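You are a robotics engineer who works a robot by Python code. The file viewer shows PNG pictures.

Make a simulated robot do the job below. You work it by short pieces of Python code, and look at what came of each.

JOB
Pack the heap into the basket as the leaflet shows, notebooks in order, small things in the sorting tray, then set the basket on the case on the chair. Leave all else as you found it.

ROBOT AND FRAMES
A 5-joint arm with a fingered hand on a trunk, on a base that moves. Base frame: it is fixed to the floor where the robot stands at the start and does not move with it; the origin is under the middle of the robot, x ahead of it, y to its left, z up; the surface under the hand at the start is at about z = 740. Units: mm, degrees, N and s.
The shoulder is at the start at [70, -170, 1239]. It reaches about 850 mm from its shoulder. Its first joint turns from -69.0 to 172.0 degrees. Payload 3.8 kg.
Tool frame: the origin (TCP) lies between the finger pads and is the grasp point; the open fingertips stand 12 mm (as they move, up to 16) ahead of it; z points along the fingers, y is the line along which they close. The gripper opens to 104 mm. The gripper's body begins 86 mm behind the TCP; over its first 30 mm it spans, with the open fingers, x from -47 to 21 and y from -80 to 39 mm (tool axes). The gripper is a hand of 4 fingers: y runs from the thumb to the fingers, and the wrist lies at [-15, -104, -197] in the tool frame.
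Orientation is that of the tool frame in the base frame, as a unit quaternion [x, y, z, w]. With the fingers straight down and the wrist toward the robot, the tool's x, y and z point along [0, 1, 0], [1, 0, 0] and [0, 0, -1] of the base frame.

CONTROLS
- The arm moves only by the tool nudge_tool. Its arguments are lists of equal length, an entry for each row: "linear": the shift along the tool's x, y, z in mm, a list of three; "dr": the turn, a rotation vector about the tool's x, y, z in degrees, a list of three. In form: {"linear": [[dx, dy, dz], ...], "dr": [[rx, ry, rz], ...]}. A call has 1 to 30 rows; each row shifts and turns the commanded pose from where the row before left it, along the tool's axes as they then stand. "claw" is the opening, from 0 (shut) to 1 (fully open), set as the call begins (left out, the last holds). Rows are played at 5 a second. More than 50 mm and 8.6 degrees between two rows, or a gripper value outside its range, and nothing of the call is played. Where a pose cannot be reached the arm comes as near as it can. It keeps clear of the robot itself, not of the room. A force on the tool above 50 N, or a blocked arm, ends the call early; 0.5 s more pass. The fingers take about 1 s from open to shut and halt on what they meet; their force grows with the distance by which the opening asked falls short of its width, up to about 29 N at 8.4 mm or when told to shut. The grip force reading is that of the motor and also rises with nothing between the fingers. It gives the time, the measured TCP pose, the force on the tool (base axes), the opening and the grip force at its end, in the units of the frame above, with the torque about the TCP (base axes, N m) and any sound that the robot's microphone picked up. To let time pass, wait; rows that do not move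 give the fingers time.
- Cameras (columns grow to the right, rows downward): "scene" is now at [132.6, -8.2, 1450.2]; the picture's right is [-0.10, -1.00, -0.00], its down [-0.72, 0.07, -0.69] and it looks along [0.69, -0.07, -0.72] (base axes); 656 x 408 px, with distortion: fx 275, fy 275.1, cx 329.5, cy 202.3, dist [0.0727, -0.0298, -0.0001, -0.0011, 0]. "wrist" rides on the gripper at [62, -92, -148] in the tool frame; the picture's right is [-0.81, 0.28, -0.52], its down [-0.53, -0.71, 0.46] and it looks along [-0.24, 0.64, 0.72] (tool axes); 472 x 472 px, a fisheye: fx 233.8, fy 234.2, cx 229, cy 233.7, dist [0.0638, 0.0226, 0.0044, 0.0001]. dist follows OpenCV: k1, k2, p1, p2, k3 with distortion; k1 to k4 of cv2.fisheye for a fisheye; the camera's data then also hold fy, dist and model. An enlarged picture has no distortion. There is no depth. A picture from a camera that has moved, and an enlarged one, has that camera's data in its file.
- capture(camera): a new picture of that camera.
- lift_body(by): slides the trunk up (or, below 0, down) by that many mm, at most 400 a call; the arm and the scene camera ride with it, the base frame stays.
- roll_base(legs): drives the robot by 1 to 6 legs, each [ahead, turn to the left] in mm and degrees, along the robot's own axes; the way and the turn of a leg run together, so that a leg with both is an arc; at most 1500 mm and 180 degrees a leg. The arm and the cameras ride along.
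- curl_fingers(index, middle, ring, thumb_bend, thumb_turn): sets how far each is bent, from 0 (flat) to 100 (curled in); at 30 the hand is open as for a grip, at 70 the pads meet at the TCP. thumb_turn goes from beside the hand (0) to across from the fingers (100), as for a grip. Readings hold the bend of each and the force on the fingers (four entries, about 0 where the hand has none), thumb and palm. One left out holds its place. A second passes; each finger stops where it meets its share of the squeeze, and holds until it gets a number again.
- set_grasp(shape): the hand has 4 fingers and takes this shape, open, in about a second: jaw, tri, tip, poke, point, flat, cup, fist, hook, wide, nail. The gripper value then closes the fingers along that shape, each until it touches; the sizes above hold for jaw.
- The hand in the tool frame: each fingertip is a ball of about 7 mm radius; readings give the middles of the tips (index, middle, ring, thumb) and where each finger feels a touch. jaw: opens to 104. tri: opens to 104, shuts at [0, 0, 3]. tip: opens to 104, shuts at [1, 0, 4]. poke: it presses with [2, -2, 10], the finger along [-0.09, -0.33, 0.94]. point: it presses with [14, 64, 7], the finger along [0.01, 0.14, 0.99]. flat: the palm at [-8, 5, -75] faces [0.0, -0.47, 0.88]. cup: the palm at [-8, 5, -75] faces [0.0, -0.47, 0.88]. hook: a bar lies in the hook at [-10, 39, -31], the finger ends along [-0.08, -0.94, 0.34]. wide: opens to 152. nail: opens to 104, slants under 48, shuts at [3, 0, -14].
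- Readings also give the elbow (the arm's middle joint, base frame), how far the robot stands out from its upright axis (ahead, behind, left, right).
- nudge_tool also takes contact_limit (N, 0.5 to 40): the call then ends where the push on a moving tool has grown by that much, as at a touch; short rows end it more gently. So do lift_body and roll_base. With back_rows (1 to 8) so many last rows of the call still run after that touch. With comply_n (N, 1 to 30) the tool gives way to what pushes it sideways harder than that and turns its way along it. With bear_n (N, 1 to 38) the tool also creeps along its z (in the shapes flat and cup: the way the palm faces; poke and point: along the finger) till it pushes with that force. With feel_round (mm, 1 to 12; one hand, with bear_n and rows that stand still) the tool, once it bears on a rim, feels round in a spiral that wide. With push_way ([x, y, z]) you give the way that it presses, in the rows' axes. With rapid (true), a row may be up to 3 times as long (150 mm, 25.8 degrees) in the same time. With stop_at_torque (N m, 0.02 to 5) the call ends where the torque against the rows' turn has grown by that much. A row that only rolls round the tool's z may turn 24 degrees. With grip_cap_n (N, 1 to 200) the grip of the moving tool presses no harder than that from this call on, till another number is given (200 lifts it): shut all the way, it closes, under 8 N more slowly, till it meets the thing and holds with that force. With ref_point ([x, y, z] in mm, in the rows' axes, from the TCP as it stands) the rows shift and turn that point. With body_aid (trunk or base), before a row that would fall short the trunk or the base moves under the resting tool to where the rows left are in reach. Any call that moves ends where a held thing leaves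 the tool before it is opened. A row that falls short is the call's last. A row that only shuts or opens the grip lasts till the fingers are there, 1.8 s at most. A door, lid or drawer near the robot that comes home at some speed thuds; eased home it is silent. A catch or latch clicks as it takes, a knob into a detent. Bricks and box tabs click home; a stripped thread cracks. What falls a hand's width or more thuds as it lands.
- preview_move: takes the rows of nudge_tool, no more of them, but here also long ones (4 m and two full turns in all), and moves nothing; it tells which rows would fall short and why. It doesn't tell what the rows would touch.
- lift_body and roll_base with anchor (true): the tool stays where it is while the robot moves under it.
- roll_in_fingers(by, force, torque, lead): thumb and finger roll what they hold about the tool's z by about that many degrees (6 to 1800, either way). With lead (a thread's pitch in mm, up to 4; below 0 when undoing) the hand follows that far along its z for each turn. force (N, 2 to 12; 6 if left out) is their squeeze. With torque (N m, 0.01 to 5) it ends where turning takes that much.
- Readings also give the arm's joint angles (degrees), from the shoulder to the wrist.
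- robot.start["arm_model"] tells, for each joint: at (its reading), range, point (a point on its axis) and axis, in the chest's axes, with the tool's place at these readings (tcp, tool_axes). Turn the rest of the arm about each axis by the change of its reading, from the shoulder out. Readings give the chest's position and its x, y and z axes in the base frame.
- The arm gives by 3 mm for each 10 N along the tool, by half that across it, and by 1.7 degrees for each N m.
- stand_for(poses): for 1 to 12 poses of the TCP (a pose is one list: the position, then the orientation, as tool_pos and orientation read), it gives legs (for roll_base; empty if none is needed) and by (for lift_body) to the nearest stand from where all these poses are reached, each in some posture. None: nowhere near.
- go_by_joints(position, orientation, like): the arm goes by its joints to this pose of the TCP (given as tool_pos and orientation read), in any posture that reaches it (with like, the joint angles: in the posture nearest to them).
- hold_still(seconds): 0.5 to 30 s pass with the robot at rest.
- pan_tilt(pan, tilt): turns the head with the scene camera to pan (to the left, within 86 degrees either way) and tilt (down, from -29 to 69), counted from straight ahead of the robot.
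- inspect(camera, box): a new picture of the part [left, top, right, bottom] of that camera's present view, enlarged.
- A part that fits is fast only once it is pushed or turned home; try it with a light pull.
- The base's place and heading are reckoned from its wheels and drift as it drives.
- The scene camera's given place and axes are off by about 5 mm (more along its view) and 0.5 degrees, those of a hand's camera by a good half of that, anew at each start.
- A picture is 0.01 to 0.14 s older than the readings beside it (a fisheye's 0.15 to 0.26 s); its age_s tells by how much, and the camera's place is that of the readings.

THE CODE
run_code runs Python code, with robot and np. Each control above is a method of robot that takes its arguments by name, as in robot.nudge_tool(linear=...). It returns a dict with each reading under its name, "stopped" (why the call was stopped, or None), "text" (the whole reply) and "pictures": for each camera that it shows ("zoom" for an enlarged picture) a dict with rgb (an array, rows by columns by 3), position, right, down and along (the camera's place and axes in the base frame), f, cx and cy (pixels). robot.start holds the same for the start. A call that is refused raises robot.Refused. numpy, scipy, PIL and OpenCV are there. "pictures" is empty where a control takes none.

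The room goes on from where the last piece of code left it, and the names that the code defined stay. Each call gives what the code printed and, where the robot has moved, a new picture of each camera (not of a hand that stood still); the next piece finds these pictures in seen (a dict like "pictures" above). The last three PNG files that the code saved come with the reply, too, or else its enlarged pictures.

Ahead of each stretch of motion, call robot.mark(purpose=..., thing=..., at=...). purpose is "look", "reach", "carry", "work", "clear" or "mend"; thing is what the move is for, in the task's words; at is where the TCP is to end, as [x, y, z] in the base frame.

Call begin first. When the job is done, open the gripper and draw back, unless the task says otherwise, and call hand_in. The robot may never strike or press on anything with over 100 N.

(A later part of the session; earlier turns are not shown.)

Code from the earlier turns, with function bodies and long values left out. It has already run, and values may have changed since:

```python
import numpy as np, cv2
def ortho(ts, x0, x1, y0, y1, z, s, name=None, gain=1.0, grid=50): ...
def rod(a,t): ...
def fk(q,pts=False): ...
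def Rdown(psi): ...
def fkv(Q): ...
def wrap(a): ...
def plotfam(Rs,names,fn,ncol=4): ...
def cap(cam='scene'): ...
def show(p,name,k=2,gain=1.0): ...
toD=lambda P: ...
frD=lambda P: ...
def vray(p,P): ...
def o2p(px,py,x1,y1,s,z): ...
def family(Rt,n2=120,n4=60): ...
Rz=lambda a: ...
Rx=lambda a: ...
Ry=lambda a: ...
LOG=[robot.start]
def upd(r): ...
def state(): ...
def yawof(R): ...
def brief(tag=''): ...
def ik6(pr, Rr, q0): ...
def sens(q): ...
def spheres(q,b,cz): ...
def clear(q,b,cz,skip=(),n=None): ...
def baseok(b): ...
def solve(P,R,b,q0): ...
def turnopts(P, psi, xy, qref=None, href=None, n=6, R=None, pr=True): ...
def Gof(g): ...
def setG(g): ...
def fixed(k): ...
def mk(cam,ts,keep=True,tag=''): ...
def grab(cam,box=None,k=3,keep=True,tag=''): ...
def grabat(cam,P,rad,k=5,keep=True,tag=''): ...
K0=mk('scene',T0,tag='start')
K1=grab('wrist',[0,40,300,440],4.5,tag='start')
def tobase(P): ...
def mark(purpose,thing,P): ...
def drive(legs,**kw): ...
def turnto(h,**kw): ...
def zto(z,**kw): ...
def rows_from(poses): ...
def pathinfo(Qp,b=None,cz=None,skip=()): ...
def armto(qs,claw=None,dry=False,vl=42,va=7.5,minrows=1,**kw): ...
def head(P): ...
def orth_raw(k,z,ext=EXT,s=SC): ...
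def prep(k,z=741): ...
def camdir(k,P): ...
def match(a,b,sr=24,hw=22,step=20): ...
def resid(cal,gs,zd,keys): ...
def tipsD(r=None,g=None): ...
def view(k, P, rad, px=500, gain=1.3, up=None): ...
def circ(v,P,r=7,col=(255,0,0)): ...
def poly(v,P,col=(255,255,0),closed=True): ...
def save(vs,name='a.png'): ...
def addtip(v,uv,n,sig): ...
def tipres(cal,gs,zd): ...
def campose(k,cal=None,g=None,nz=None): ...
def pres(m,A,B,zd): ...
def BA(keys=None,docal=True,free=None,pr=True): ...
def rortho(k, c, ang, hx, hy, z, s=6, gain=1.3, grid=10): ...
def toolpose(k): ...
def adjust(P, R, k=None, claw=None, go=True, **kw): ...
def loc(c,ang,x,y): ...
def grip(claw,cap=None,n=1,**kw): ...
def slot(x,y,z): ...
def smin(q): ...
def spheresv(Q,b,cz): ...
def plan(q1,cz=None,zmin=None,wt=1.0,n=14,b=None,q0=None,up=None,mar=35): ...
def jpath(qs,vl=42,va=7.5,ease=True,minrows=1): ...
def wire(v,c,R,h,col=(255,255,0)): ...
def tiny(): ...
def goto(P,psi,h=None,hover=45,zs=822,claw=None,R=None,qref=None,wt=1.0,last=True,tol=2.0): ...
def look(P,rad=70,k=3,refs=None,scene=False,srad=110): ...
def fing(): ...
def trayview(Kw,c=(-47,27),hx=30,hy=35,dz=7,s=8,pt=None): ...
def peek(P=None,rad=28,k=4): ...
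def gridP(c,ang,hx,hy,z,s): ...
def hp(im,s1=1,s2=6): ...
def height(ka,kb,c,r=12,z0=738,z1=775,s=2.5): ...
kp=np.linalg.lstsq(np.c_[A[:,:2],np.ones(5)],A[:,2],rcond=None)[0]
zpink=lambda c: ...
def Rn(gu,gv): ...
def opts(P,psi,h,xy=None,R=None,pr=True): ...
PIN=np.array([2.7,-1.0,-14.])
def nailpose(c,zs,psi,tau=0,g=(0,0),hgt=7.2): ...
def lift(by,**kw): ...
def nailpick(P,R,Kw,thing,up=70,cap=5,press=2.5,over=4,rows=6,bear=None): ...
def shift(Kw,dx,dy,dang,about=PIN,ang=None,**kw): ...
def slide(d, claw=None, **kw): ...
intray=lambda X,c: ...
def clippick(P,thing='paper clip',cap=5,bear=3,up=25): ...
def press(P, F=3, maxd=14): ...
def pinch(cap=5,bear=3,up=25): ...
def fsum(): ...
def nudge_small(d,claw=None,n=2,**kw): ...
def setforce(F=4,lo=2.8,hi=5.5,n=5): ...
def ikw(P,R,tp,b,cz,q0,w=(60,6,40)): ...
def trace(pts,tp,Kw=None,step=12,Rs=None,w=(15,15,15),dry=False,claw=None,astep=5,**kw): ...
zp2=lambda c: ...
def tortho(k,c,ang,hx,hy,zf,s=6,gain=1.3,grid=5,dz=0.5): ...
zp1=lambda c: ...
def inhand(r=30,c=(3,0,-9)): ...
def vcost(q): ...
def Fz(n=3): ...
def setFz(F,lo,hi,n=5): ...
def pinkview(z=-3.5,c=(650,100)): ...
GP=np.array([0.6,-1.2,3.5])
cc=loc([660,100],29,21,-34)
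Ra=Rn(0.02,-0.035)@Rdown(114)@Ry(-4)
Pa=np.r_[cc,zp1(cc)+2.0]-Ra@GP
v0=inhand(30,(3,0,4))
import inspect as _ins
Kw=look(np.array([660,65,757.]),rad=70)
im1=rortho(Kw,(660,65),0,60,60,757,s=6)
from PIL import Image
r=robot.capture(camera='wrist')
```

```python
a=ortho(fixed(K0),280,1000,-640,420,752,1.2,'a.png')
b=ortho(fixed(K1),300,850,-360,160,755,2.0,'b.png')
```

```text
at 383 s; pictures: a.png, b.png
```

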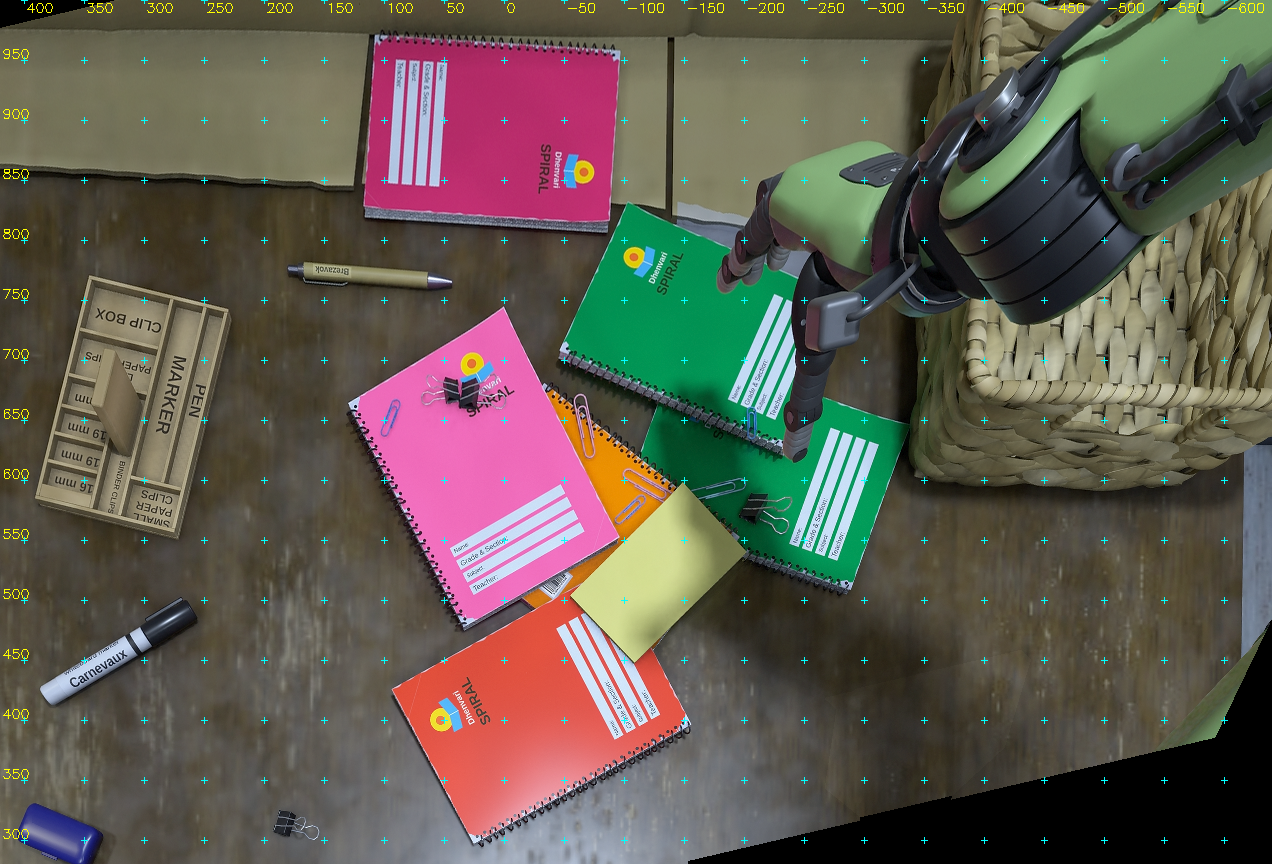

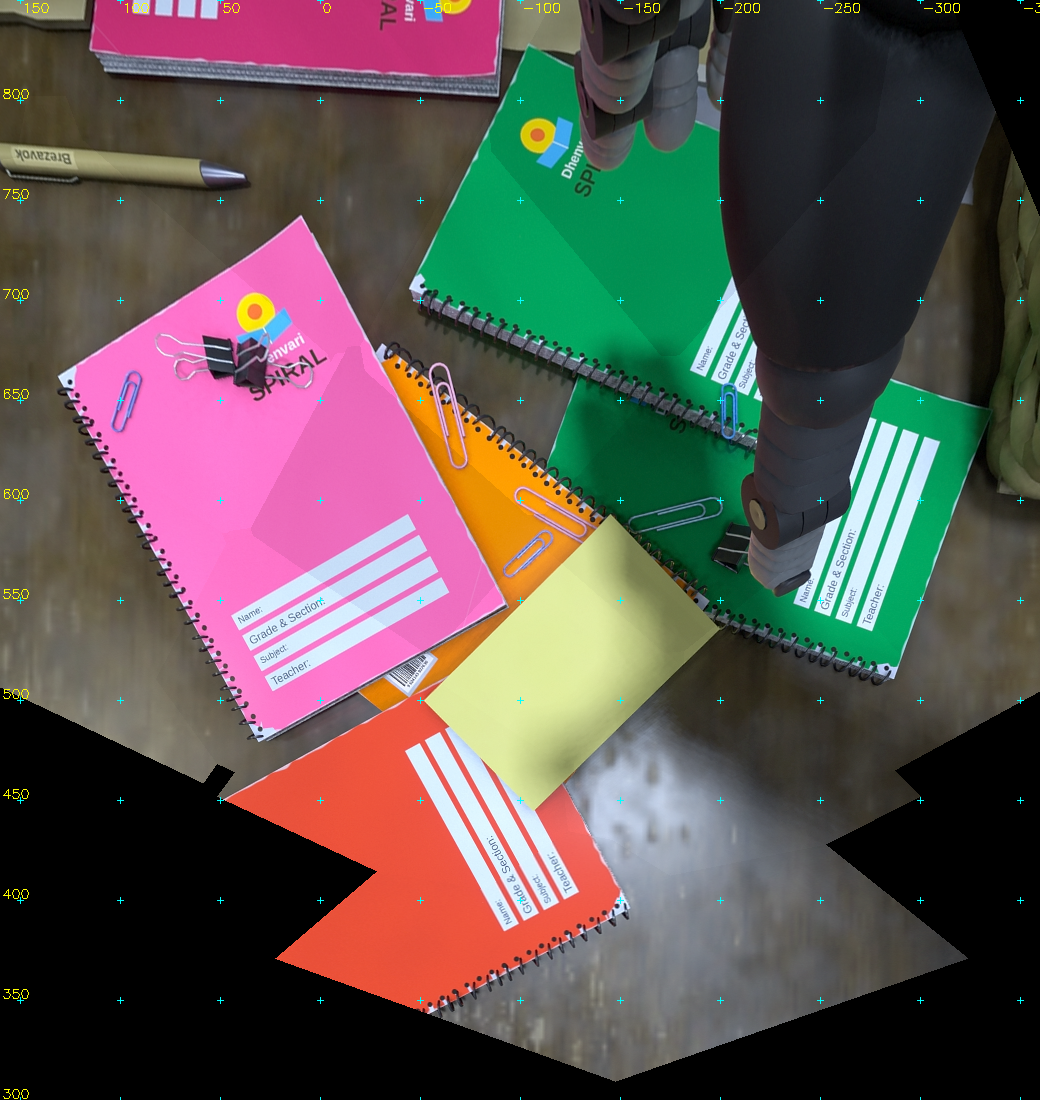

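```python
for i,r in enumerate(LOG):
    if r.get('clock',0)>255:
        print(i,r['clock'],r.get('shape'),'z',r['tool_pos'][2],'w',r['gripper_width'],'gf',r['gripper_force'],'F',r['force'],'ff',[r['finger forces'][j] for j in (0,4)],r['fingertips'][0],r['fingertips'][3],(r.get('stopped') or '')[:40])
```

```text
.3 w 17.7 gf 0.1 F [1.2, -0.1, 3.9] ff [0.9, 3.7] [3.3, 16.2, -13.5] [2.1, -16.2, -15.1] 
127 258.3 nail z 743.1 w 0.9 gf 5.3 F [-0.3, -1.2, 3.6] ff [4.0, 0.0] [4.3, 3.6, -16.5] [3.2, -8.9, -15.6] 
128 259.3 nail z 747.2 w 0.3 gf 4.8 F [-0.5, 0.9, 0.9] ff [0.0, 0.0] [5.0, 3.0, -13.6] [2.9, -7.8, -14.7] stopped in row 1: the held thing left th
129 260.7 nail z 747.2 w 16.5 gf 0.1 F [0.7, -0.5, -0.6] ff [0.0, 0.1] [2.5, 15.4, -13.1] [2.0, -16.0, -15.0] 
130 261.6 nail z 745.2 w 16.6 gf 0.1 F [0.7, -0.2, 4.9] ff [2.1, 2.8] [3.2, 16.1, -13.6] [2.0, -16.0, -15.0] 
131 262.4 nail z 743.7 w 17.6 gf 0.2 F [-0.1, -0.4, 7.1] ff [2.2, 3.9] [2.9, 15.2, -13.9] [3.6, -16.4, -15.7] 
132 264.7 nail z 743.6 w 4.8 gf 4.6 F [-0.3, 2.0, 5.2] ff [5.2, 5.8] [3.8, 7.1, -14.9] [1.6, -11.3, -16.3] 
133 266.2 nail z 746.6 w 0.1 gf 4.9 F [0.5, 0.3, 0.5] ff [0.1, 0.0] [4.8, 2.6, -14.8] [2.0, -7.7, -15.8] the held thing left the tool; the comman
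134 267.6 nail z 746.9 w 15.8 gf 0.0 F [1.0, 0.3, -0.3] ff [0.0, 0.1] [3.4, 14.8, -13.2] [3.0, -15.6, -14.6] 
135 268.1 nail z 744.8 w 15.9 gf 0.1 F [0.3, 0.2, 1.7] ff [0.1, 1.2] [3.4, 14.8, -13.2] [2.8, -16.1, -14.4] 
136 268.6 nail z 744.4 w 16.0 gf 0.0 F [-0.6, 0.2, 2.7] ff [0.2, 2.9] [3.4, 14.8, -13.2] [2.8, -16.1, -14.4] 
137 269.2 nail z 744.1 w 16.1 gf 0.0 F [-0.8, -0.4, 4.8] ff [0.7, 4.1] [3.4, 14.8, -13.2] [2.6, -15.7, -16.5] 
138 271.4 nail z 743.9 w 5.0 gf 2.2 F [0.4, 0.4, 3.8] ff [2.6, 2.4] [4.3, 7.0, -14.1] [1.8, -11.0, -16.0] 
139 272.9 nail z 753.4 w 2.8 gf 0.0 F [0.0, 0.3, -0.2] ff [0.0, 0.1] [3.6, 8.4, -12.3] [1.6, -8.9, -15.2] the held thing left the tool; the comman
140 273.6 nail z 745.7 w 15.9 gf 0.1 F [0.1, 0.5, 0.4] ff [0.1, 0.8] [3.1, 14.9, -13.7] [2.5, -15.0, -14.7] 
141 274.1 nail z 745.6 w 15.9 gf 0.1 F [0.7, -0.9, 0.5] ff [0.0, 0.6] [3.1, 14.9, -13.7] [2.5, -15.0, -14.7] 
142 274.9 nail z 744.3 w 16.1 gf 0.0 F [0.1, -0.5, 2.3] ff [1.4, 1.6] [3.1, 14.9, -13.7] [2.3, -16.1, -14.4] 
143 276.8 nail z 744.1 w 4.9 gf 2.4 F [-0.3, 0.4, 2.1] ff [2.4, 1.6] [4.5, 7.4, -14.2] [3.1, -11.2, -16.3] 
144 277.8 nail z 745.6 w 3.1 gf 2.5 F [0.3, 0.3, 3.2] ff [2.8, 3.5] [4.5, 7.4, -14.2] [1.7, -11.0, -15.0] 
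145 279.3 nail z 755.5 w 0.2 gf 2.3 F [0.4, 0.0, -0.9] ff [0.1, 0.0] [3.0, 4.9, -13.9] [2.7, -9.2, -15.8] the held thing left the tool; the comman
146 280.4 nail z 761.8 w 16.1 gf 0.2 F [-1.2, 0.7, -0.4] ff [0.0, 0.0] [2.7, 14.5, -13.3] [3.8, -15.5, -14.6] 
147 281.1 nail z 766.1 w 16.1 gf 0.1 F [-1.0, 0.0, -0.4] ff [0.1, 0.0] [2.7, 14.5, -13.3] [3.8, -15.5, -14.6] 
148 282.9 nail z 802.9 w 16.1 gf 0.0 F [-0.3, -0.3, -0.6] ff [0.0, 0.0] [2.7, 14.5, -13.3] [3.8, -15.5, -14.6] 
149 284.1 nail z 746.2 w 16.1 gf 0.2 F [-0.7, 0.5, -0.5] ff [0.2, 0.0] [2.7, 14.5, -13.3] [3.8, -15.5, -14.6] 
150 284.9 nail z 747.0 w 16.1 gf 0.0 F [-0.2, -0.6, -0.7] ff [0.1, 0.1] [2.7, 14.5, -13.3] [3.8, -15.5, -14.6] 
151 286.0 nail z 746.0 w 16.2 gf 0.0 F [-0.6, 0.0, -0.4] ff [0.1, 0.0] [2.7, 14.5, -13.3] [3.8, -15.5, -14.6] 
152 286.8 nail z 744.7 w 16.3 gf 0.1 F [-0.2, 0.9, 3.2] ff [2.7, 0.0] [2.7, 14.5, -13.3] [3.8, -15.5, -14.6] 
153 289.2 nail z 744.5 w 4.5 gf 0.1 F [-0.5, 0.1, 1.5] ff [0.0, 1.2] [4.0, 8.6, -14.5] [2.7, -10.1, -14.7] 
154 290.3 nail z 744.3 w 0.2 gf 2.3 F [-0.1, 1.1, 0.9] ff [0.1, 0.1] [4.4, 4.9, -13.2] [2.8, -7.4, -14.8] 
155 290.8 nail z 744.1 w 0.2 gf 2.2 F [-0.4, 0.3, 1.9] ff [3.3, 0.1] [4.1, 5.1, -15.2] [2.8, -7.4, -14.8] 
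156 291.5 nail z 745.0 w 0.2 gf 3.0 F [0.2, 0.6, -0.1] ff [0.1, 0.1] [4.1, 5.4, -13.4] [2.8, -7.4, -14.8] 
157 292.7 nail z 745.1 w 11.7 gf 0.1 F [-0.3, 0.1, -0.1] ff [0.0, 0.0] [2.6, 13.3, -13.1] [1.9, -13.2, -15.1] 
158 293.5 nail z 744.3 w 12.2 gf 0.0 F [0.1, -1.3, 4.7] ff [2.2, 1.9] [2.5, 11.2, -13.7] [1.9, -13.2, -15.1] 
159 295.1 nail z 744.0 w 8.0 gf 2.3 F [-0.4, 1.3, 3.0] ff [2.0, 1.0] [4.5, 9.8, -14.9] [1.6, -11.8, -16.2] stopped in row 5: the held thing left th
160 300.7 nail z 743.7 w 6.9 gf 2.5 F [-0.1, 0.4, 1.0] ff [0.8, 0.6] [4.3, 8.9, -16.2] [2.6, -10.5, -15.8] 
161 304.5 nail z 743.2 w 7.0 gf 2.1 F [-0.1, 0.0, 3.6] ff [2.9, 1.5] [4.3, 8.3, -15.3] [2.6, -10.5, -15.8] 
162 305.9 nail z 743.3 w 6.9 gf 2.1 F [0.2, 0.4, 2.7] ff [2.0, 0.3] [4.3, 8.3, -15.3] [2.6, -10.5, -15.8] stopped in row 4: the held thing left th
163 308.0 nail z 748.5 w 5.8 gf 0.0 F [-0.2, -0.2, -0.3] ff [0.2, 0.0] [4.3, 9.1, -15.2] [2.8, -9.3, -16.4] 
164 309.0 nail z 754.2 w 0.0 gf 1.5 F [0.5, -0.4, 0.0] ff [0.0, 0.0] [4.4, 4.6, -13.4] [2.1, -7.3, -15.1] 
165 310.1 nail z 746.5 w 15.5 gf 0.0 F [0.2, -0.8, 0.3] ff [0.2, 0.1] [3.4, 14.4, -13.1] [2.1, -15.9, -14.8] 
166 311.1 nail z 770.4 w 15.6 gf 0.1 F [0.5, 0.6, 0.1] ff [0.1, 0.1] [3.4, 14.4, -13.1] [2.1, -15.9, -14.8] 
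167 312.2 nail z 774.8 w 11.7 gf 0.0 F [0.3, 0.0, -0.1] ff [0.0, 0.0] [3.5, 13.8, -13.0] [2.2, -13.8, -15.3] 
168 313.1 nail z 745.6 w 12.1 gf 0.1 F [-0.5, -0.3, 1.2] ff [1.4, 0.0] [2.6, 12.2, -13.6] [2.2, -13.8, -15.3] 
169 313.8 nail z 743.8 w 12.9 gf 0.1 F [0.4, 0.4, 3.3] ff [2.9, 0.7] [2.6, 12.2, -13.6] [2.2, -13.8, -15.3] 
170 315.3 nail z 743.8 w 10.5 gf 2.8 F [0.6, 0.1, 1.3] ff [1.1, 0.0] [3.1, 11.2, -15.1] [3.0, -11.6, -15.6] 
171 321.1 nail z 743.8 w 10.4 gf 2.7 F [0.0, 0.9, 0.1] ff [1.0, 0.0] [3.1, 11.2, -15.1] [3.0, -11.6, -15.6] 
172 323.6 nail z 744.1 w 17.2 gf 0.1 F [-0.1, -0.3, 2.7] ff [2.8, 0.0] [3.6, 14.8, -13.3] [2.1, -16.3, -15.0] 
173 324.7 nail z 788.8 w 17.5 gf 0.1 F [-0.5, 0.2, 0.4] ff [0.1, 0.1] [3.4, 15.7, -13.6] [2.1, -16.3, -15.0] 
174 325.6 tip z 789.0 w 91.5 gf 0.0 F [-0.5, -0.1, -0.9] ff [0.0, 0.0] [0.2, 56.5, 2.8] [1.6, -57.0, 2.0] 
175 330.8 tip z 789.0 w 0.1 gf 3.0 F [0.0, 0.0, 0.1] ff [0.0, 0.0] [1.6, 2.8, 4.2] [-0.1, -7.1, 3.0] 
176 331.9 tip z 798.2 w 0.1 gf 2.4 F [-0.4, 0.2, 0.5] ff [0.1, 0.1] [1.6, 2.8, 4.2] [-0.1, -7.1, 3.0] 
177 332.9 tip z 763.4 w 0.1 gf 2.8 F [0.3, 0.2, -0.3] ff [0.0, 0.0] [1.6, 2.8, 4.2] [-0.1, -7.1, 3.0] 
178 333.4 tip z 762.0 w 0.1 gf 2.4 F [1.5, -0.7, 2.3] ff [0.0, 0.0] [1.6, 2.8, 4.2] [-0.1, -7.1, 3.0] 
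179 334.0 tip z 762.0 w 0.1 gf 3.0 F [-0.8, -0.2, 2.5] ff [0.1, 0.0] [1.6, 2.8, 4.2] [-0.1, -7.1, 3.0] 
180 334.5 tip z 762.1 w 0.1 gf 3.1 F [-0.3, 1.5, 2.3] ff [0.0, 0.0] [1.6, 2.8, 4.2] [-0.1, -7.1, 3.0] 
181 335.1 tip z 761.6 w 0.1 gf 3.3 F [2.4, 0.0, 8.8] ff [8.3, 7.5] [1.6, 2.8, 4.2] [-0.1, -7.1, 3.0] 
182 335.7 tip z 762.0 w 0.1 gf 3.3 F [0.7, 0.5, 3.4] ff [0.0, 0.0] [1.6, 2.8, 4.2] [-0.1, -7.1, 3.0] 
183 337.0 tip z 763.3 w 0.1 gf 2.8 F [0.0, 0.2, 1.9] ff [0.1, 0.0] [1.6, 2.8, 4.2] [-0.1, -7.1, 3.0] 
184 338.0 tip z 763.0 w 0.1 gf 2.9 F [0.2, 0.3, 3.0] ff [0.0, 0.1] [1.6, 2.8, 4.2] [-0.6, -7.7, 2.8] 
185 338.7 tip z 762.1 w 0.1 gf 2.3 F [1.0, -1.7, 10.3] ff [8.0, 8.5] [1.6, 2.8, 4.2] [-0.6, -7.7, 2.8] 
186 339.9 tip z 763.5 w 0.1 gf 3.4 F [-0.9, -0.1, 5.7] ff [0.0, 0.1] [1.6, 2.8, 4.2] [0.3, -7.7, 3.2] 
187 340.9 tip z 789.9 w 0.1 gf 3.1 F [-0.3, 0.2, -0.5] ff [0.0, 0.0] [1.6, 2.8, 4.2] [0.3, -7.7, 3.2] 
188 346.7 tip z 790.4 w 94.0 gf 0.0 F [-0.1, 0.4, 0.1] ff [0.0, 0.0] [0.7, 59.3, 2.4] [-0.1, -58.8, 1.4] 
189 354.0 tip z 813.9 w 94.0 gf 0.1 F [0.4, -0.2, -0.8] ff [0.0, 0.0] [0.7, 59.3, 2.4] [-0.1, -58.8, 1.4] 
190 355.4 tip z 760.6 w 94.0 gf 0.1 F [0.1, -0.5, 0.3] ff [0.0, 0.1] [0.7, 59.3, 2.4] [-0.1, -58.8, 1.4] 
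191 359.1 tip z 761.8 w 94.0 gf 0.0 F [0.0, -0.4, -0.7] ff [0.0, 0.1] [0.7, 59.3, 2.4] [-0.1, -58.8, 1.4] 
192 365.1 tip z 763.9 w 94.0 gf 0.0 F [-0.8, -1.0, 0.1] ff [0.1, 0.0] [0.7, 59.3, 2.4] [-0.1, -58.8, 1.4] 
193 370.7 tip z 775.7 w 94.0 gf 0.0 F [0.6, 0.1, 0.1] ff [0.0, 0.1] [0.7, 59.3, 2.4] [-0.1, -58.8, 1.4] 
194 371.9 tip z 797.6 w 94.0 gf 0.1 F [0.3, 0.1, 0.1] ff [0.0, 0.1] [0.7, 59.3, 2.4] [-0.1, -58.8, 1.4] 
195 379.9 tip z 811.7 w 20.5 gf 2.9 F [0.2, 0.1, -0.6] ff [0.0, 0.0] [1.1, 15.4, 4.6] [0.5, -18.1, 3.5] 
196 381.0 tip z 767.9 w 15.2 gf 0.0 F [0.3, -0.2, -0.1] ff [0.0, 0.2] [1.1, 15.4, 4.6] [0.1, -16.8, 3.3] 
197 382.5 tip z 767.5 w 3.5 gf 0.1 F [-0.2, -0.2, -0.5] ff [0.1, 0.0] [2.5, 8.9, 4.1] [0.4, -8.2, 3.0] stopped in row 4: the held thing left th
at 383 s; pictures: none, as the robot has not moved
```

```python
Kw=look(np.array([690,35,757.]),rad=75)
print(kp, zp1((651,72)), zp1((730,0)), zp2((651,72)), zp2((730,0)))
a=tortho(Kw,(651.5,71.5),5.5,25,25,zp1,s=10)
b=tortho(Kw,(725,5),29,25,25,zp1,s=10)
save([a,b],'a.png')
print([ (c,height(K0,Kw,c)) for c in [(686,30),(672,20),(575,-25)]])
for ps in (90,100,110):
    for P in ([648+59*np.cos(np.radians(ps)),72+59*np.sin(np.radians(ps)),762],[712+59*np.cos(np.radians(ps)),5+59*np.sin(np.radians(ps)),762],[731,6,762]):
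        print(ps,np.round(P)); 
        for h in (62.4,55,48): opts(P,ps,h)
```

```text
look [13, 0, 0] G [1.76, -0.96, -0.44] nz [-0.9 -0.6 -0.3] tool [694.   81.3 768. ] 113.7
[  0.1  -0.1 717.4] 759.3651630216857 769.0292100117899 754.1400000000001 765.7500000000001
[((686, 30), (767.7, 0.88)), ((672, 20), (767.3, 0.58)), ((575, -25), (760.0, 0.29))]
90 [648. 131. 762.]
  h62 [-58  83  76  30  60] cz1241 mg8 s4/7 cl162
  h55 [-57  93  83  27  64] cz1204 mg9 s4/7 cl162
  h48 [-55 104  88  26  70] cz1160 mg11 s4/9 cl162
90 [712.  64. 762.]
  h62 [-58  84  56  50  61] cz1200 mg8 s4/10 cl162
  h55 [-57  93  63  47  64] cz1169 mg9 s4/9 cl162
  h48 [-55 103  68  46  68] cz1129 mg11 s5/10 cl162
90 [731   6 762]
  h62 [-59  82  43  64  59] cz1169 mg7 s5/14 cl156
  h55 [-58  91  50  60  62] cz1146 mg8 s5/12 cl156
  h48 [-56 101  56  58  66] cz1112 mg10 s5/12 cl156
100 [638. 130. 762.]
  h62 [-61  86  76  36  54] cz1233 mg5 s4/7 cl162
  h55 [-59  96  82  34  58] cz1199 mg7 s4/7 cl162
  h48 [-56 106  86  33  63] cz1157 mg10 s4/9 cl162
100 [702.  63. 762.]
  h62 [-61  86  55  57  54] cz1191 mg5 s4/10 cl162
  h55 [-59  96  61  54  57] cz1162 mg7 s4/9 cl162
  h48 [-57 105  66  53  61] cz1123 mg9 s4/10 cl162
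100 [731   6 762]
  h62 [-61  86  39  73  54] cz1142 mg5 s4/16 cl159
  h55 [-60  95  46  69  56] cz1121 mg6 s5/15 cl159
  h48 [-58 104  52  68  60] cz1087 mg8 s5/14 cl159
110 [628. 127. 762.]
  h62 [-64  89  75  41  48] cz1227 mg2 s3/6 cl162
  h55 [-61  99  80  40  52] cz1195 mg5 s4/7 cl162
  h48 [-58 109  85  39  56] cz1155 mg8 s4/9 cl162
110 [692.  60. 762.]
  h62 [-64  89  54  62  47] cz1182 mg2 s4/10 cl162
  h55 [-62  98  60  60  50] cz1156 mg4 s4/10 cl162
  h48 [-59 107  65  59  54] cz1120 mg7 s4/11 cl162
110 [731   6 762]
  h62 [-64  89  35  81  48] cz1114 mg2 s5/20 cl142
  h55 [-62  98  42  78  50] cz1096 mg4 s4/18 cl142
  h48 [-59 107  47  77  54] cz1062 mg7 s5/17 cl142
at 383 s; pictures: a.png
```

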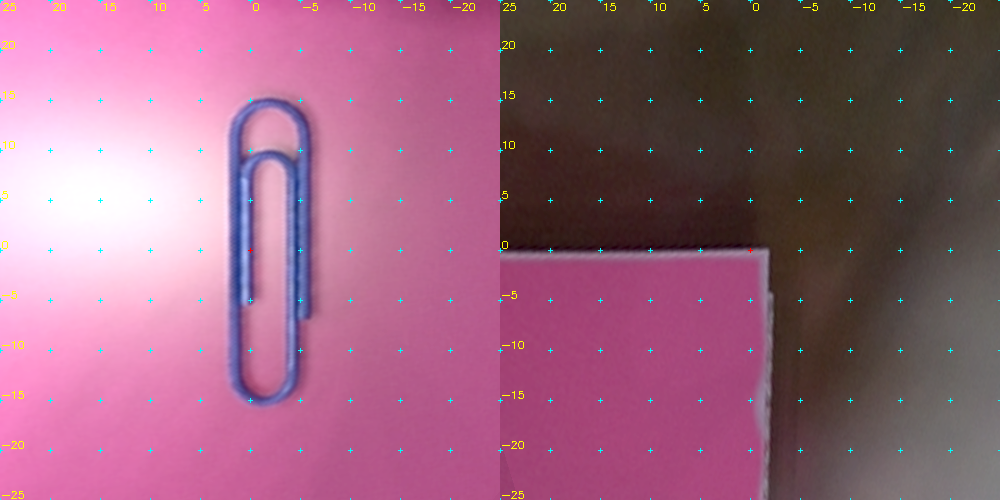

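```python
TH=np.array([-0.1,-58.8,1.4])
c1=loc((651.5,71.5),5.5,-0.2,-1.8);print(c1)
T0=np.r_[loc(c1,5.5,-2,0),0];T0[2]=zp1(T0)+1+7
R0=Rdown(96)@Rx(-6)
print('index rel z',(R0@(np.array([0.7,59.3,2.4])-TH))[2])
if (R0@(np.array([0.7,59.3,2.4])-TH))[2]<0: R0=Rdown(96)@Rx(6)
P0=T0-R0@TH;print(P0)
o=opts(P0,96,62.4,R=R0)[0]
# dry run of the drag from there
q=o['q'];b=state()['b'];T1=np.array([717.5,8,0.]);T1[2]=zp1(T1)+1+7
for t in (.5,1):
    q,e,a=ikw(T0+(T1-T0)*t,R0,TH,b,o['cz'],q,w=(15,15,15));p,R=fk(q);Rd=Rz(b[2])@R
    print(q,e,a,'index rel z',(Rd@(np.array([0.7,59.3,2.4])-TH))[2])
```

```text
[651.5  69.7]
index rel z 11.350289616541602
[643.3 127.5 774.9]
  h62 [-56  80  72  41  53] cz1244 mg10 s4/10 cl163
[-54.3  78.1  64.   44.7  50.6] [-0.   0.1  0.1] [ 0.1 -4.3  1.3] index rel z 11.15070068509179
[-51.5  75.7  56.6  46.7  47. ] [-0.1  0.2  0.2] [  0.8 -10.2   3.2] index rel z 10.162603487784788
at 383 s; pictures: none, as the robot has not moved
```

```python
mark('mend','paper clip',P0)
lift(o['cz']+28-state()['cz']);brief()
upd(robot.set_grasp(shape='nail'));fing()
armto(o['q'],claw=1);brief();fing()
Kw=look(np.r_[c1,760],rad=60)
pt,Rt=toolpose(Kw);print('thumb',pt+Rt@TH,'target',T0)
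save([tortho(Kw,c1,5.5,25,25,zp1,s=8),view(Kw,pt+Rt@TH,45,400,1.5)],'a.png')
```

```text
stop: None p [694.6  81.6 839.2] yaw 113.7 z [ 4.8 -0.7] b [ 45.1 145.1  62.4] cz 1271.5 q [-64.1  90.4  59.5  54.4  43.3] F [0.2, 0.8, 0.2] w 3.5 gf 0.0 
  ff [0.0, 0.1, 0.0, 0.0, 0.0, 0.0] touch None tips [0.0, 51.8, 3.7] [0.4, -55.0, 2.4]
rows 5 z 802..839 tilt max 6 clear (61, 'desk', 11)
 stop: None p [641.8 127.6 804. ] yaw 96.1 z [-0.6  6. ] b [ 46.2 144.9  62.4] cz 1274.3 q [-56.2  80.   71.8  40.9  53.2] F [0.1, -0.4, 0.9] w 96.6 gf 0.1 
  ff [0.0, 0.1, 0.0, 0.1, 0.0, 0.0] touch None tips [0.1, 56.8, 3.0] [-0.2, -59.3, 1.1]
look [3, 0, 0] G [1.83, -1.16, -0.44] nz [ 0.8 -2.5  0.8] tool [644.1 124.5 802.7] 96.1
thumb [650.4  66.5 795.1] target [649.5  69.5 767.4]
at 388 s; pictures: scene, wrist, a.png
```

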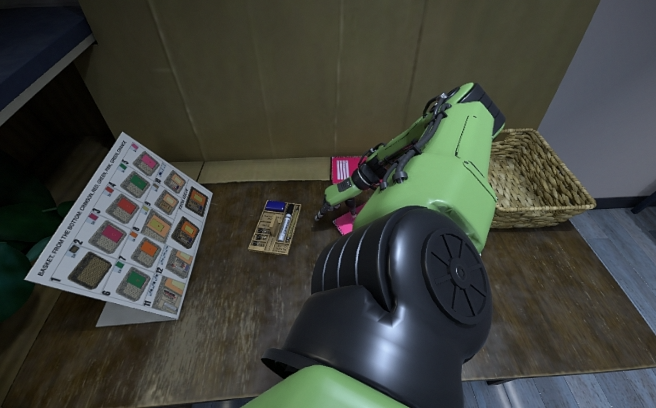

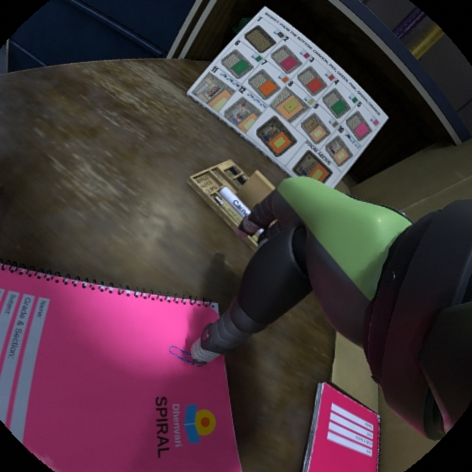

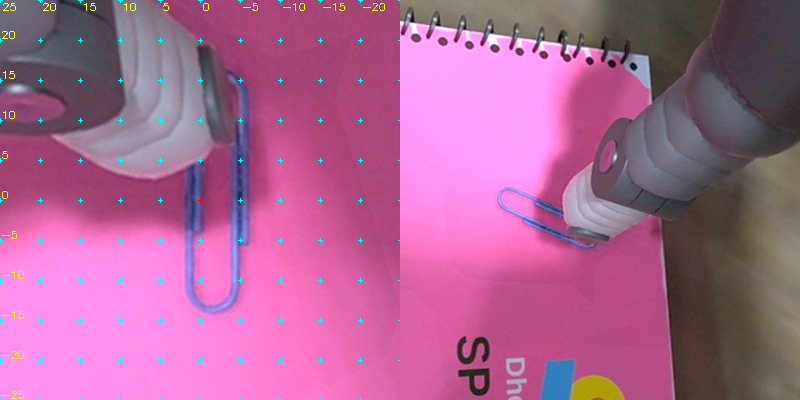

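```python
SLP=TH.copy()
mark('work','paper clip',[705,70,775])
nudge_small([0.5,1.6,0],n=1)
lift(-31.5,contact_limit=3);brief();fing()
s=state();x0=s['p']+s['R']@TH;print('thumb',x0)
d=np.array([717.5,8])-np.array([649.5,69.5])
E=x0+np.r_[d*0.85,0];E[2]=x0[2]+(zp1(E)-zp1(x0))+0.5
trace([E],TH,step=8);brief();fing()
Kw=look(np.array([705,20,765.]),rad=55)
pt,Rt=toolpose(Kw);print('thumb',pt+Rt@TH)
zz=(pt+Rt@TH)[2]-8
save([rortho(Kw,(712,12),29,30,30,zz,s=8,grid=5),view(Kw,pt+Rt@TH,45,480,1.5)],'a.png')
```

```text
stop: None p [644.2 127.9 770.7] yaw 96.1 z [-0.6  6. ] b [ 45.5 144.4  62.4] cz 1241.0 q [-56.1  80.2  71.9  40.7  53.3] F [0.2, 0.8, 0.6] w 96.6 gf 0.1 
  ff [0.0, 0.1, 0.0, 0.1, 0.5, 0.1] touch [None, None, None, [0.0, -60.9, 9.1]] tips [0.1, 56.8, 3.0] [-0.2, -59.3, 1.1]
thumb [650.5  69.9 763.2]
trace rows 10 lean max [0.6 8.2 2.5] err 0.2 last [ 0.6 -8.2  2.5] q [-52.4  76.6  58.7  46.6  48.1] dq max 1.4
 stop: None p [702.3  77.  778. ] yaw 93.2 z [7.4 5.9] b [ 45.5 144.2  62.4] cz 1241.5 q [-52.6  76.7  59.1  46.1  48.6] F [-0.8, 0.7, 0.1] w 96.6 gf 0.2 
  ff [0.0, 0.0, 0.1, 0.0, 0.1, 0.0] touch None tips [0.1, 56.8, 3.0] [-0.2, -59.3, 1.1]
look [14, 0, 0] G [1.85, -1.14, -0.44] nz [ 0.4  0.  -0.1] tool [702.5  76.  778.7] 93.3
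thumb [706.1  17.7 771.7]
at 397 s; pictures: scene, wrist, a.png
```

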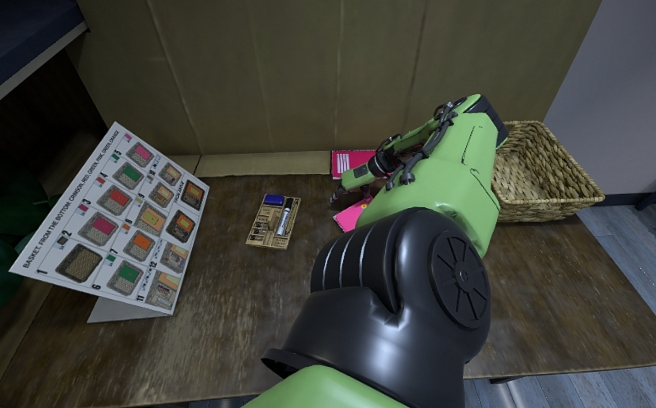

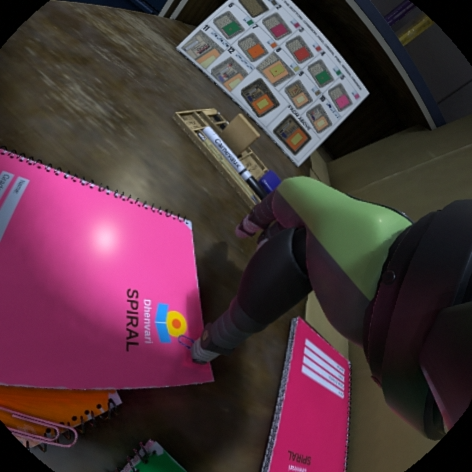

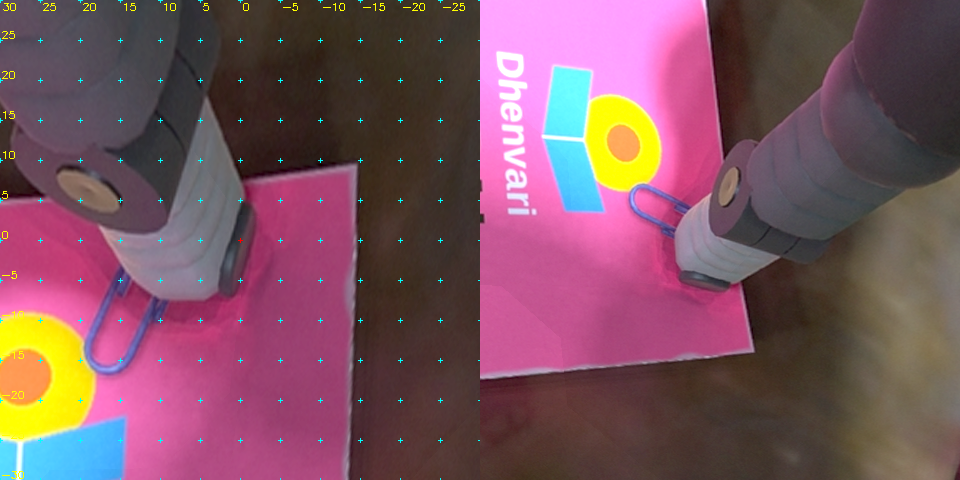

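```python
th=pt+Rt@TH;dl=th[2]-8-zp1(th);print(dl)
zf=lambda c:zp1(c)+dl
a=tortho(Kw,(712,12),29,30,30,zf,s=12)
save([a],'a.png')
print(Rz(-29)@(th-[712,12,0]))
```

```text
-2.6614103335117534
[ -2.3   7.8 771.7]
at 397 s; pictures: a.png
```

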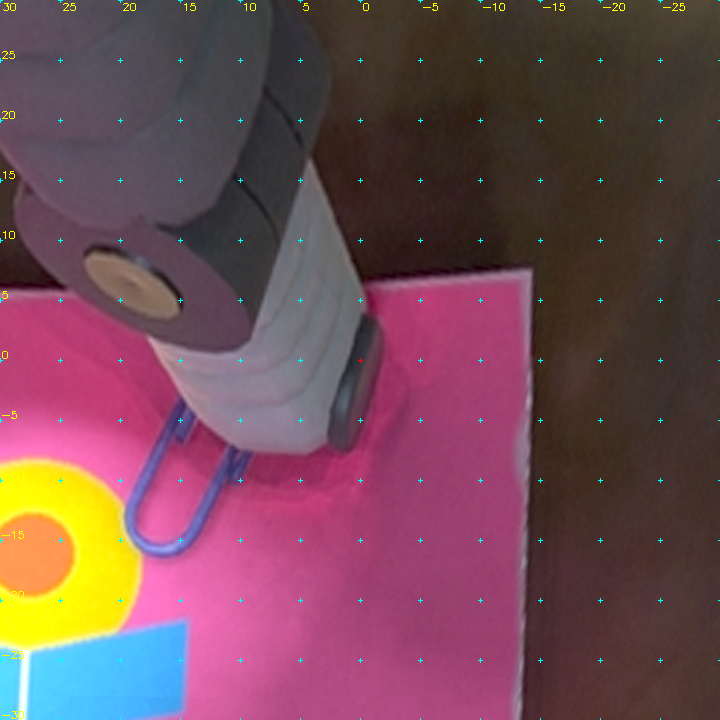

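```python
s=state();x0=s['p']+s['R']@TH
d=(Rz(29)@[6.5,-17.2,0]);E=x0+d;E[2]=x0[2]+(zp1(E)-zp1(x0))-0.8
trace([E],TH,step=6);brief();fing()
Kw=look(np.array([720,8,767.]),rad=45)
pt,Rt=toolpose(Kw);th=pt+Rt@TH;dl=th[2]-8-zp1(th);print('thumb',th,dl,Rz(-29)@(th-[712,12,0]))
save([tortho(Kw,(712,12),29,30,30,zf,s=10),view(Kw,th,35,600,1.5)],'a.png')
```

```text
trace rows 4 lean max [0.2 2.9 0.9] err 0.1 last [ 0.2 -2.9  0.9] q [-51.1  75.4  56.2  46.4  46.7] dq max 0.7
 stop: None p [717.9  64.1 779.6] yaw 92.4 z [10.6  5.9] b [ 45.4 144.5  62.4] cz 1241.5 q [-50.8  75.2  55.8  46.6  46.3] F [-1.1, 0.4, 1.1] w 96.6 gf 0.1 
  ff [0.0, 0.0, 0.0, 0.0, 0.3, 0.0] touch None tips [0.1, 56.8, 3.0] [-0.2, -59.3, 1.1]
look [7, 0, 0] G [1.85, -1.13, -0.45] nz [ 0.  -0.2 -0.1] tool [717.9  63.1 779.5] 92.5
thumb [720.9   4.8 772.3] -3.7649826406101283 [  4.3 -10.6 772.3]
at 402 s; pictures: scene, wrist, a.png
```

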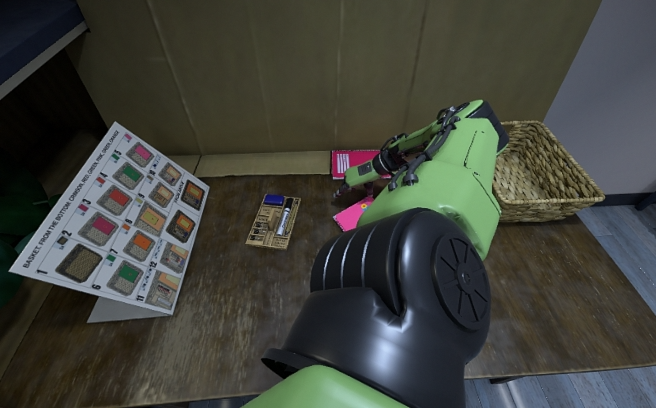

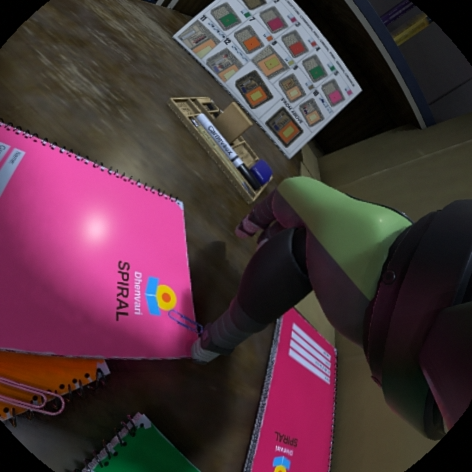

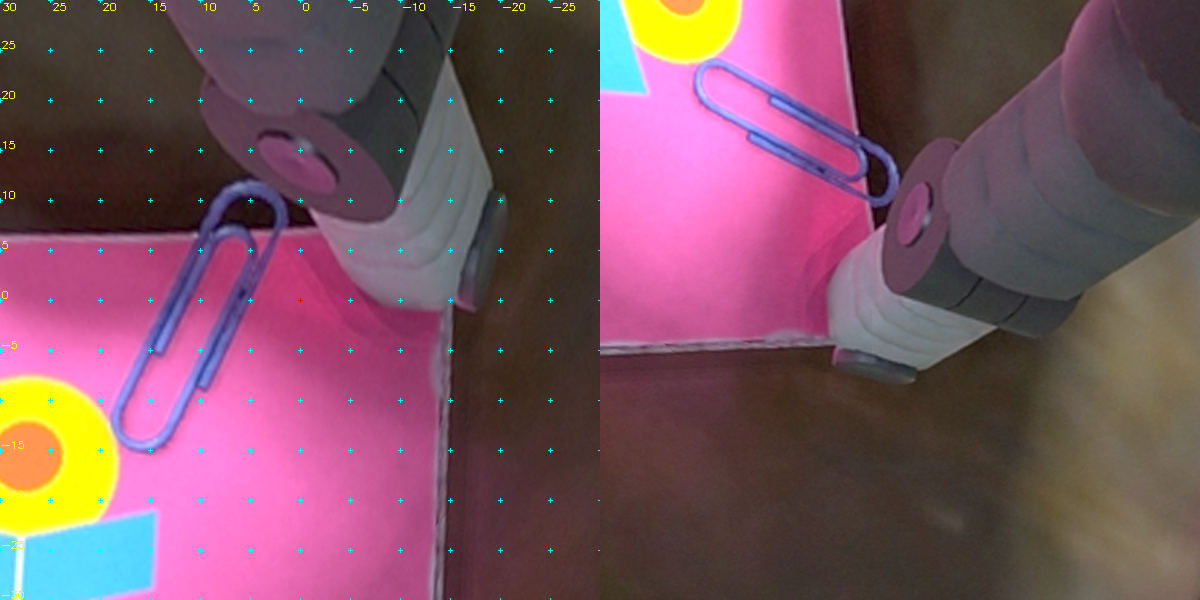

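```python
mark('mend','paper clip',state()['p'])
s=state();x0=s['p']+s['R']@TH
A=x0+Rz(29)@[-6.6,23.4,0];A[2]=x0[2]+zp1(A)-zp1(x0)-0.3
trace([x0+[0,0,8],A+[0,0,8],A],TH,step=[8,14,5]);brief();fing()
Kw=look(np.array([712,15,767.]),rad=45)
pt,Rt=toolpose(Kw);th=pt+Rt@TH;dl=th[2]-8-zp1(th);print('thumb',th,dl,Rz(-29)@(th-[712,12,0]))
save([tortho(Kw,(712,12),29,30,30,zf,s=10),view(Kw,th,35,600,1.5)],'a.png')
```

```text
trace rows 5 lean max [0.4 5.1 1.5] err 0.1 last [-0.1  3.1 -1. ] q [-52.5  76.7  60.1  45.1  48.4] dq max 2.6
 stop: None p [700.8  80.8 776.7] yaw 93.4 z [7.5 6.1] b [ 45.4 144.5  62.4] cz 1241.5 q [-52.6  76.6  60.1  45.1  48.4] F [-0.4, 1.2, 0.4] w 96.6 gf 0.1 
  ff [0.0, 0.1, 0.1, 0.0, 0.3, 0.0] touch None tips [0.1, 56.8, 3.0] [-0.2, -59.3, 1.1]
look [8, 0, 0] G [1.87, -1.14, -0.45] nz [ 0.3 -0.2 -0. ] tool [700.2  80.5 776. ] 93.3
thumb [703.9  22.3 768.8] -5.141164411725299 [ -2.1  12.9 768.8]
at 406 s; pictures: scene, wrist, a.png
```

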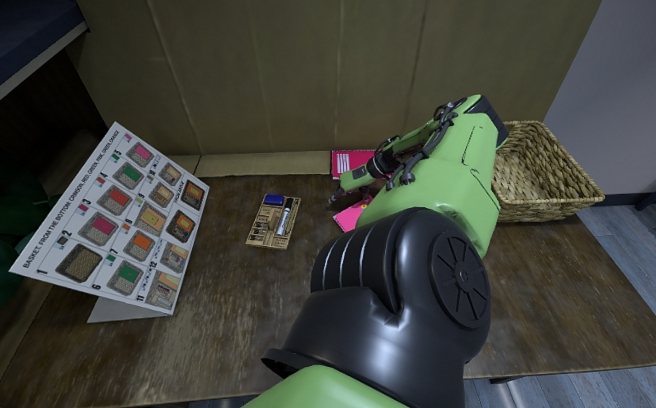

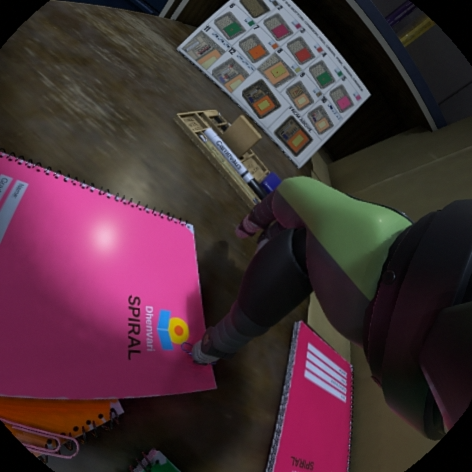

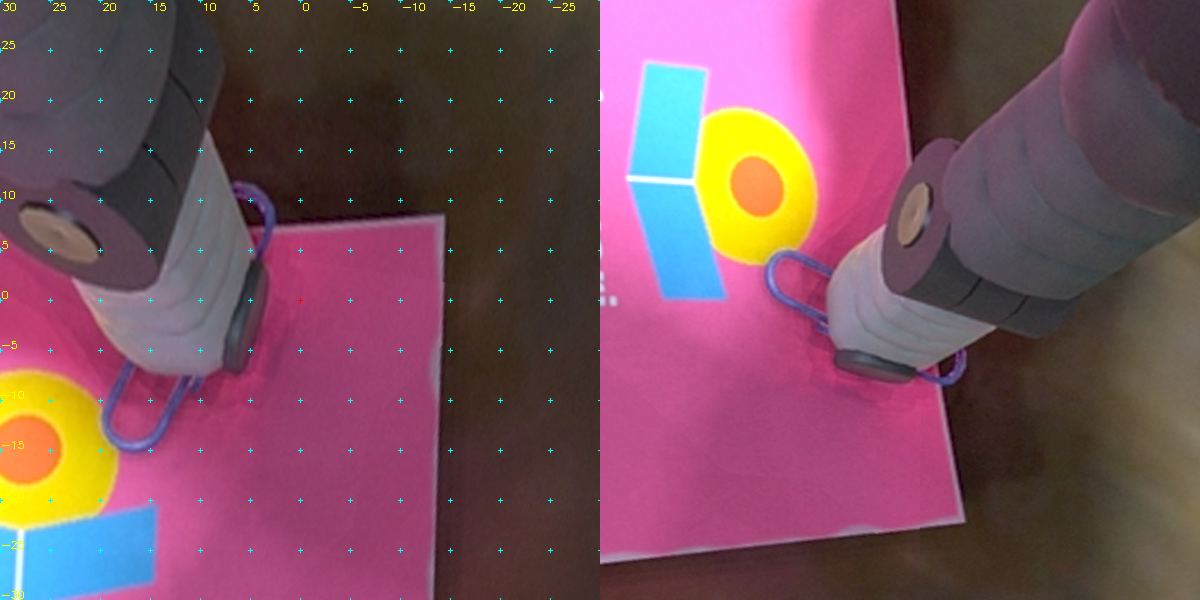

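```python
s=state();x0=s['p']+s['R']@TH
d=(Rz(29)@[6.8,-17.8,0]);E=x0+d;E[2]=x0[2]+(zp1(E)-zp1(x0))+0.3
trace([E],TH,step=6);brief();fing()
Kw=look(np.array([720,8,767.]),rad=45)
pt,Rt=toolpose(Kw);th=pt+Rt@TH;dl=th[2]-8-zp1(th);print('thumb',th,dl,Rz(-29)@(th-[712,12,0]))
save([tortho(Kw,(712,12),29,30,30,zf,s=10),view(Kw,th,35,600,1.5)],'a.png')
```

```text
trace rows 4 lean max [0.2 2.7 0.8] err 0.1 last [ 0.2 -2.7  0.8] q [-51.1  75.5  56.9  45.9  46.7] dq max 0.8
 stop: None p [716.   68.8 777.7] yaw 92.6 z [10.2  6.1] b [ 45.4 144.2  62.4] cz 1241.2 q [-50.9  75.4  56.7  46.1  46.6] F [-0.8, -0.7, -0.7] w 99.8 gf 0.0 
  ff [0.1, 0.0, 0.1, 0.0, 0.3, 0.0] touch None tips [0.1, 56.8, 3.0] [0.4, -59.8, 2.0]
look [8, 0, 0] G [1.84, -1.11, -0.45] nz [-0.4  0.6 -0.4] tool [714.6  68.9 778.3] 92.6
thumb [717.6  10.6 771. ] -4.590179246476964 [  4.2  -3.9 771. ]
at 407 s; pictures: scene, wrist, a.png
```

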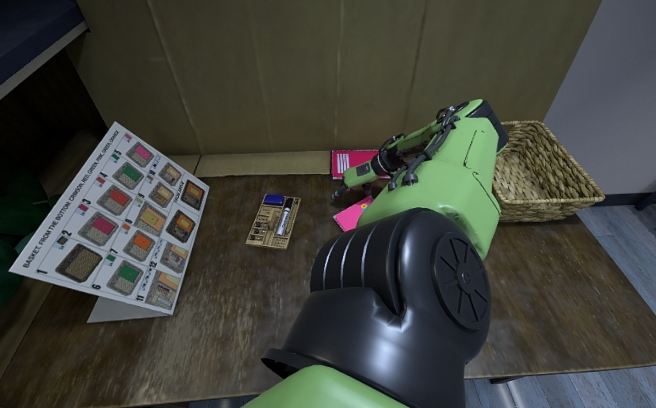

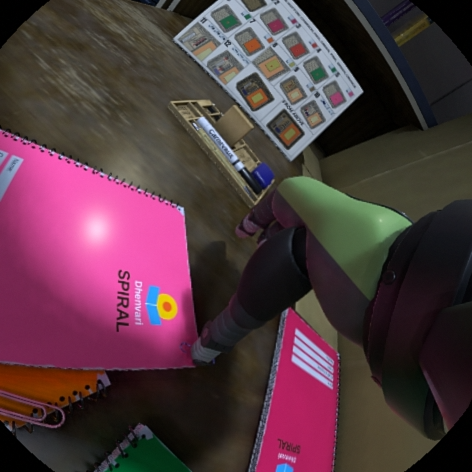

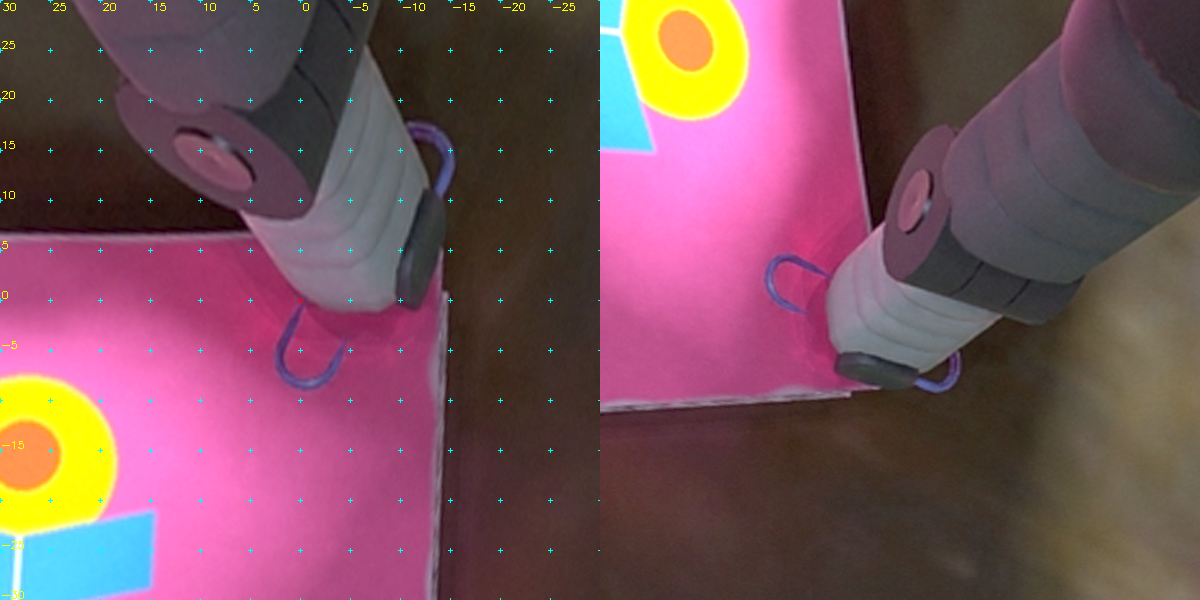

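```python
cc=loc((712,12),29,4.5,-6.7);ax=2.5
Pp=np.r_[loc(cc,ax,6,0),766];R=Rdown(ax+90)
P=Pp+[0,0,7]-R@PIN;print(cc,P)
mark('reach','paper clip',P)
lift(10,contact_limit=8)
q,cz,e=solve(P,R,state()['b'],state()['q']);print(q,cz,e)
armto(q,claw=0.15);brief()
zto(P[2]+22);brief();fing()
Kw=look(np.array([725,5,767.]),rad=40,k=4)
pt,Rt=toolpose(Kw);print(pt+Rt@PIN)
save([tortho(Kw,cc,ax,25,25,zp1,s=12),view(Kw,pt+Rt@PIN+[0,0,-15],35,600,1.5)],'a.png')
```

```text
[719.2   8.3] [727.8   9.7 759. ]
[-59.1  83.   42.9  64.8  57.8] 1163.796291937632 9.116461154904133e-12
rows 4 z 789..847 tilt max 12 clear (48, 'desk', 11)
 stop: None p [728.9  10.1 848.1] yaw 92.3 z [-0.1 -0. ] b [ 45.6 144.8  62.4] cz 1251.8 q [-59.1  83.2  42.7  65.   58.1] F [-0.5, 0.4, -0.5] w 33.8 gf 0.0 
 stop: None p [729.1   9.4 782.4] yaw 92.5 z [-0.1 -0. ] b [ 46.2 144.7  62.4] cz 1184.9 q [-59.1  83.3  42.7  65.1  58.1] F [0.1, -0.2, -0.4] w 15.6 gf 0.0 
  ff [0.0, 0.0, 0.0, 0.1, 0.0, 0.0] touch None tips [3.7, 14.8, -14.3] [3.3, -16.2, -15.0]
look [0, 0, 0] G [1.84, -1.11, -0.45] nz [0. 0. 0.] tool [729.1   9.2 781.3] 92.5
[726.5   8.1 795.4]
at 412 s; pictures: scene, wrist, a.png
```

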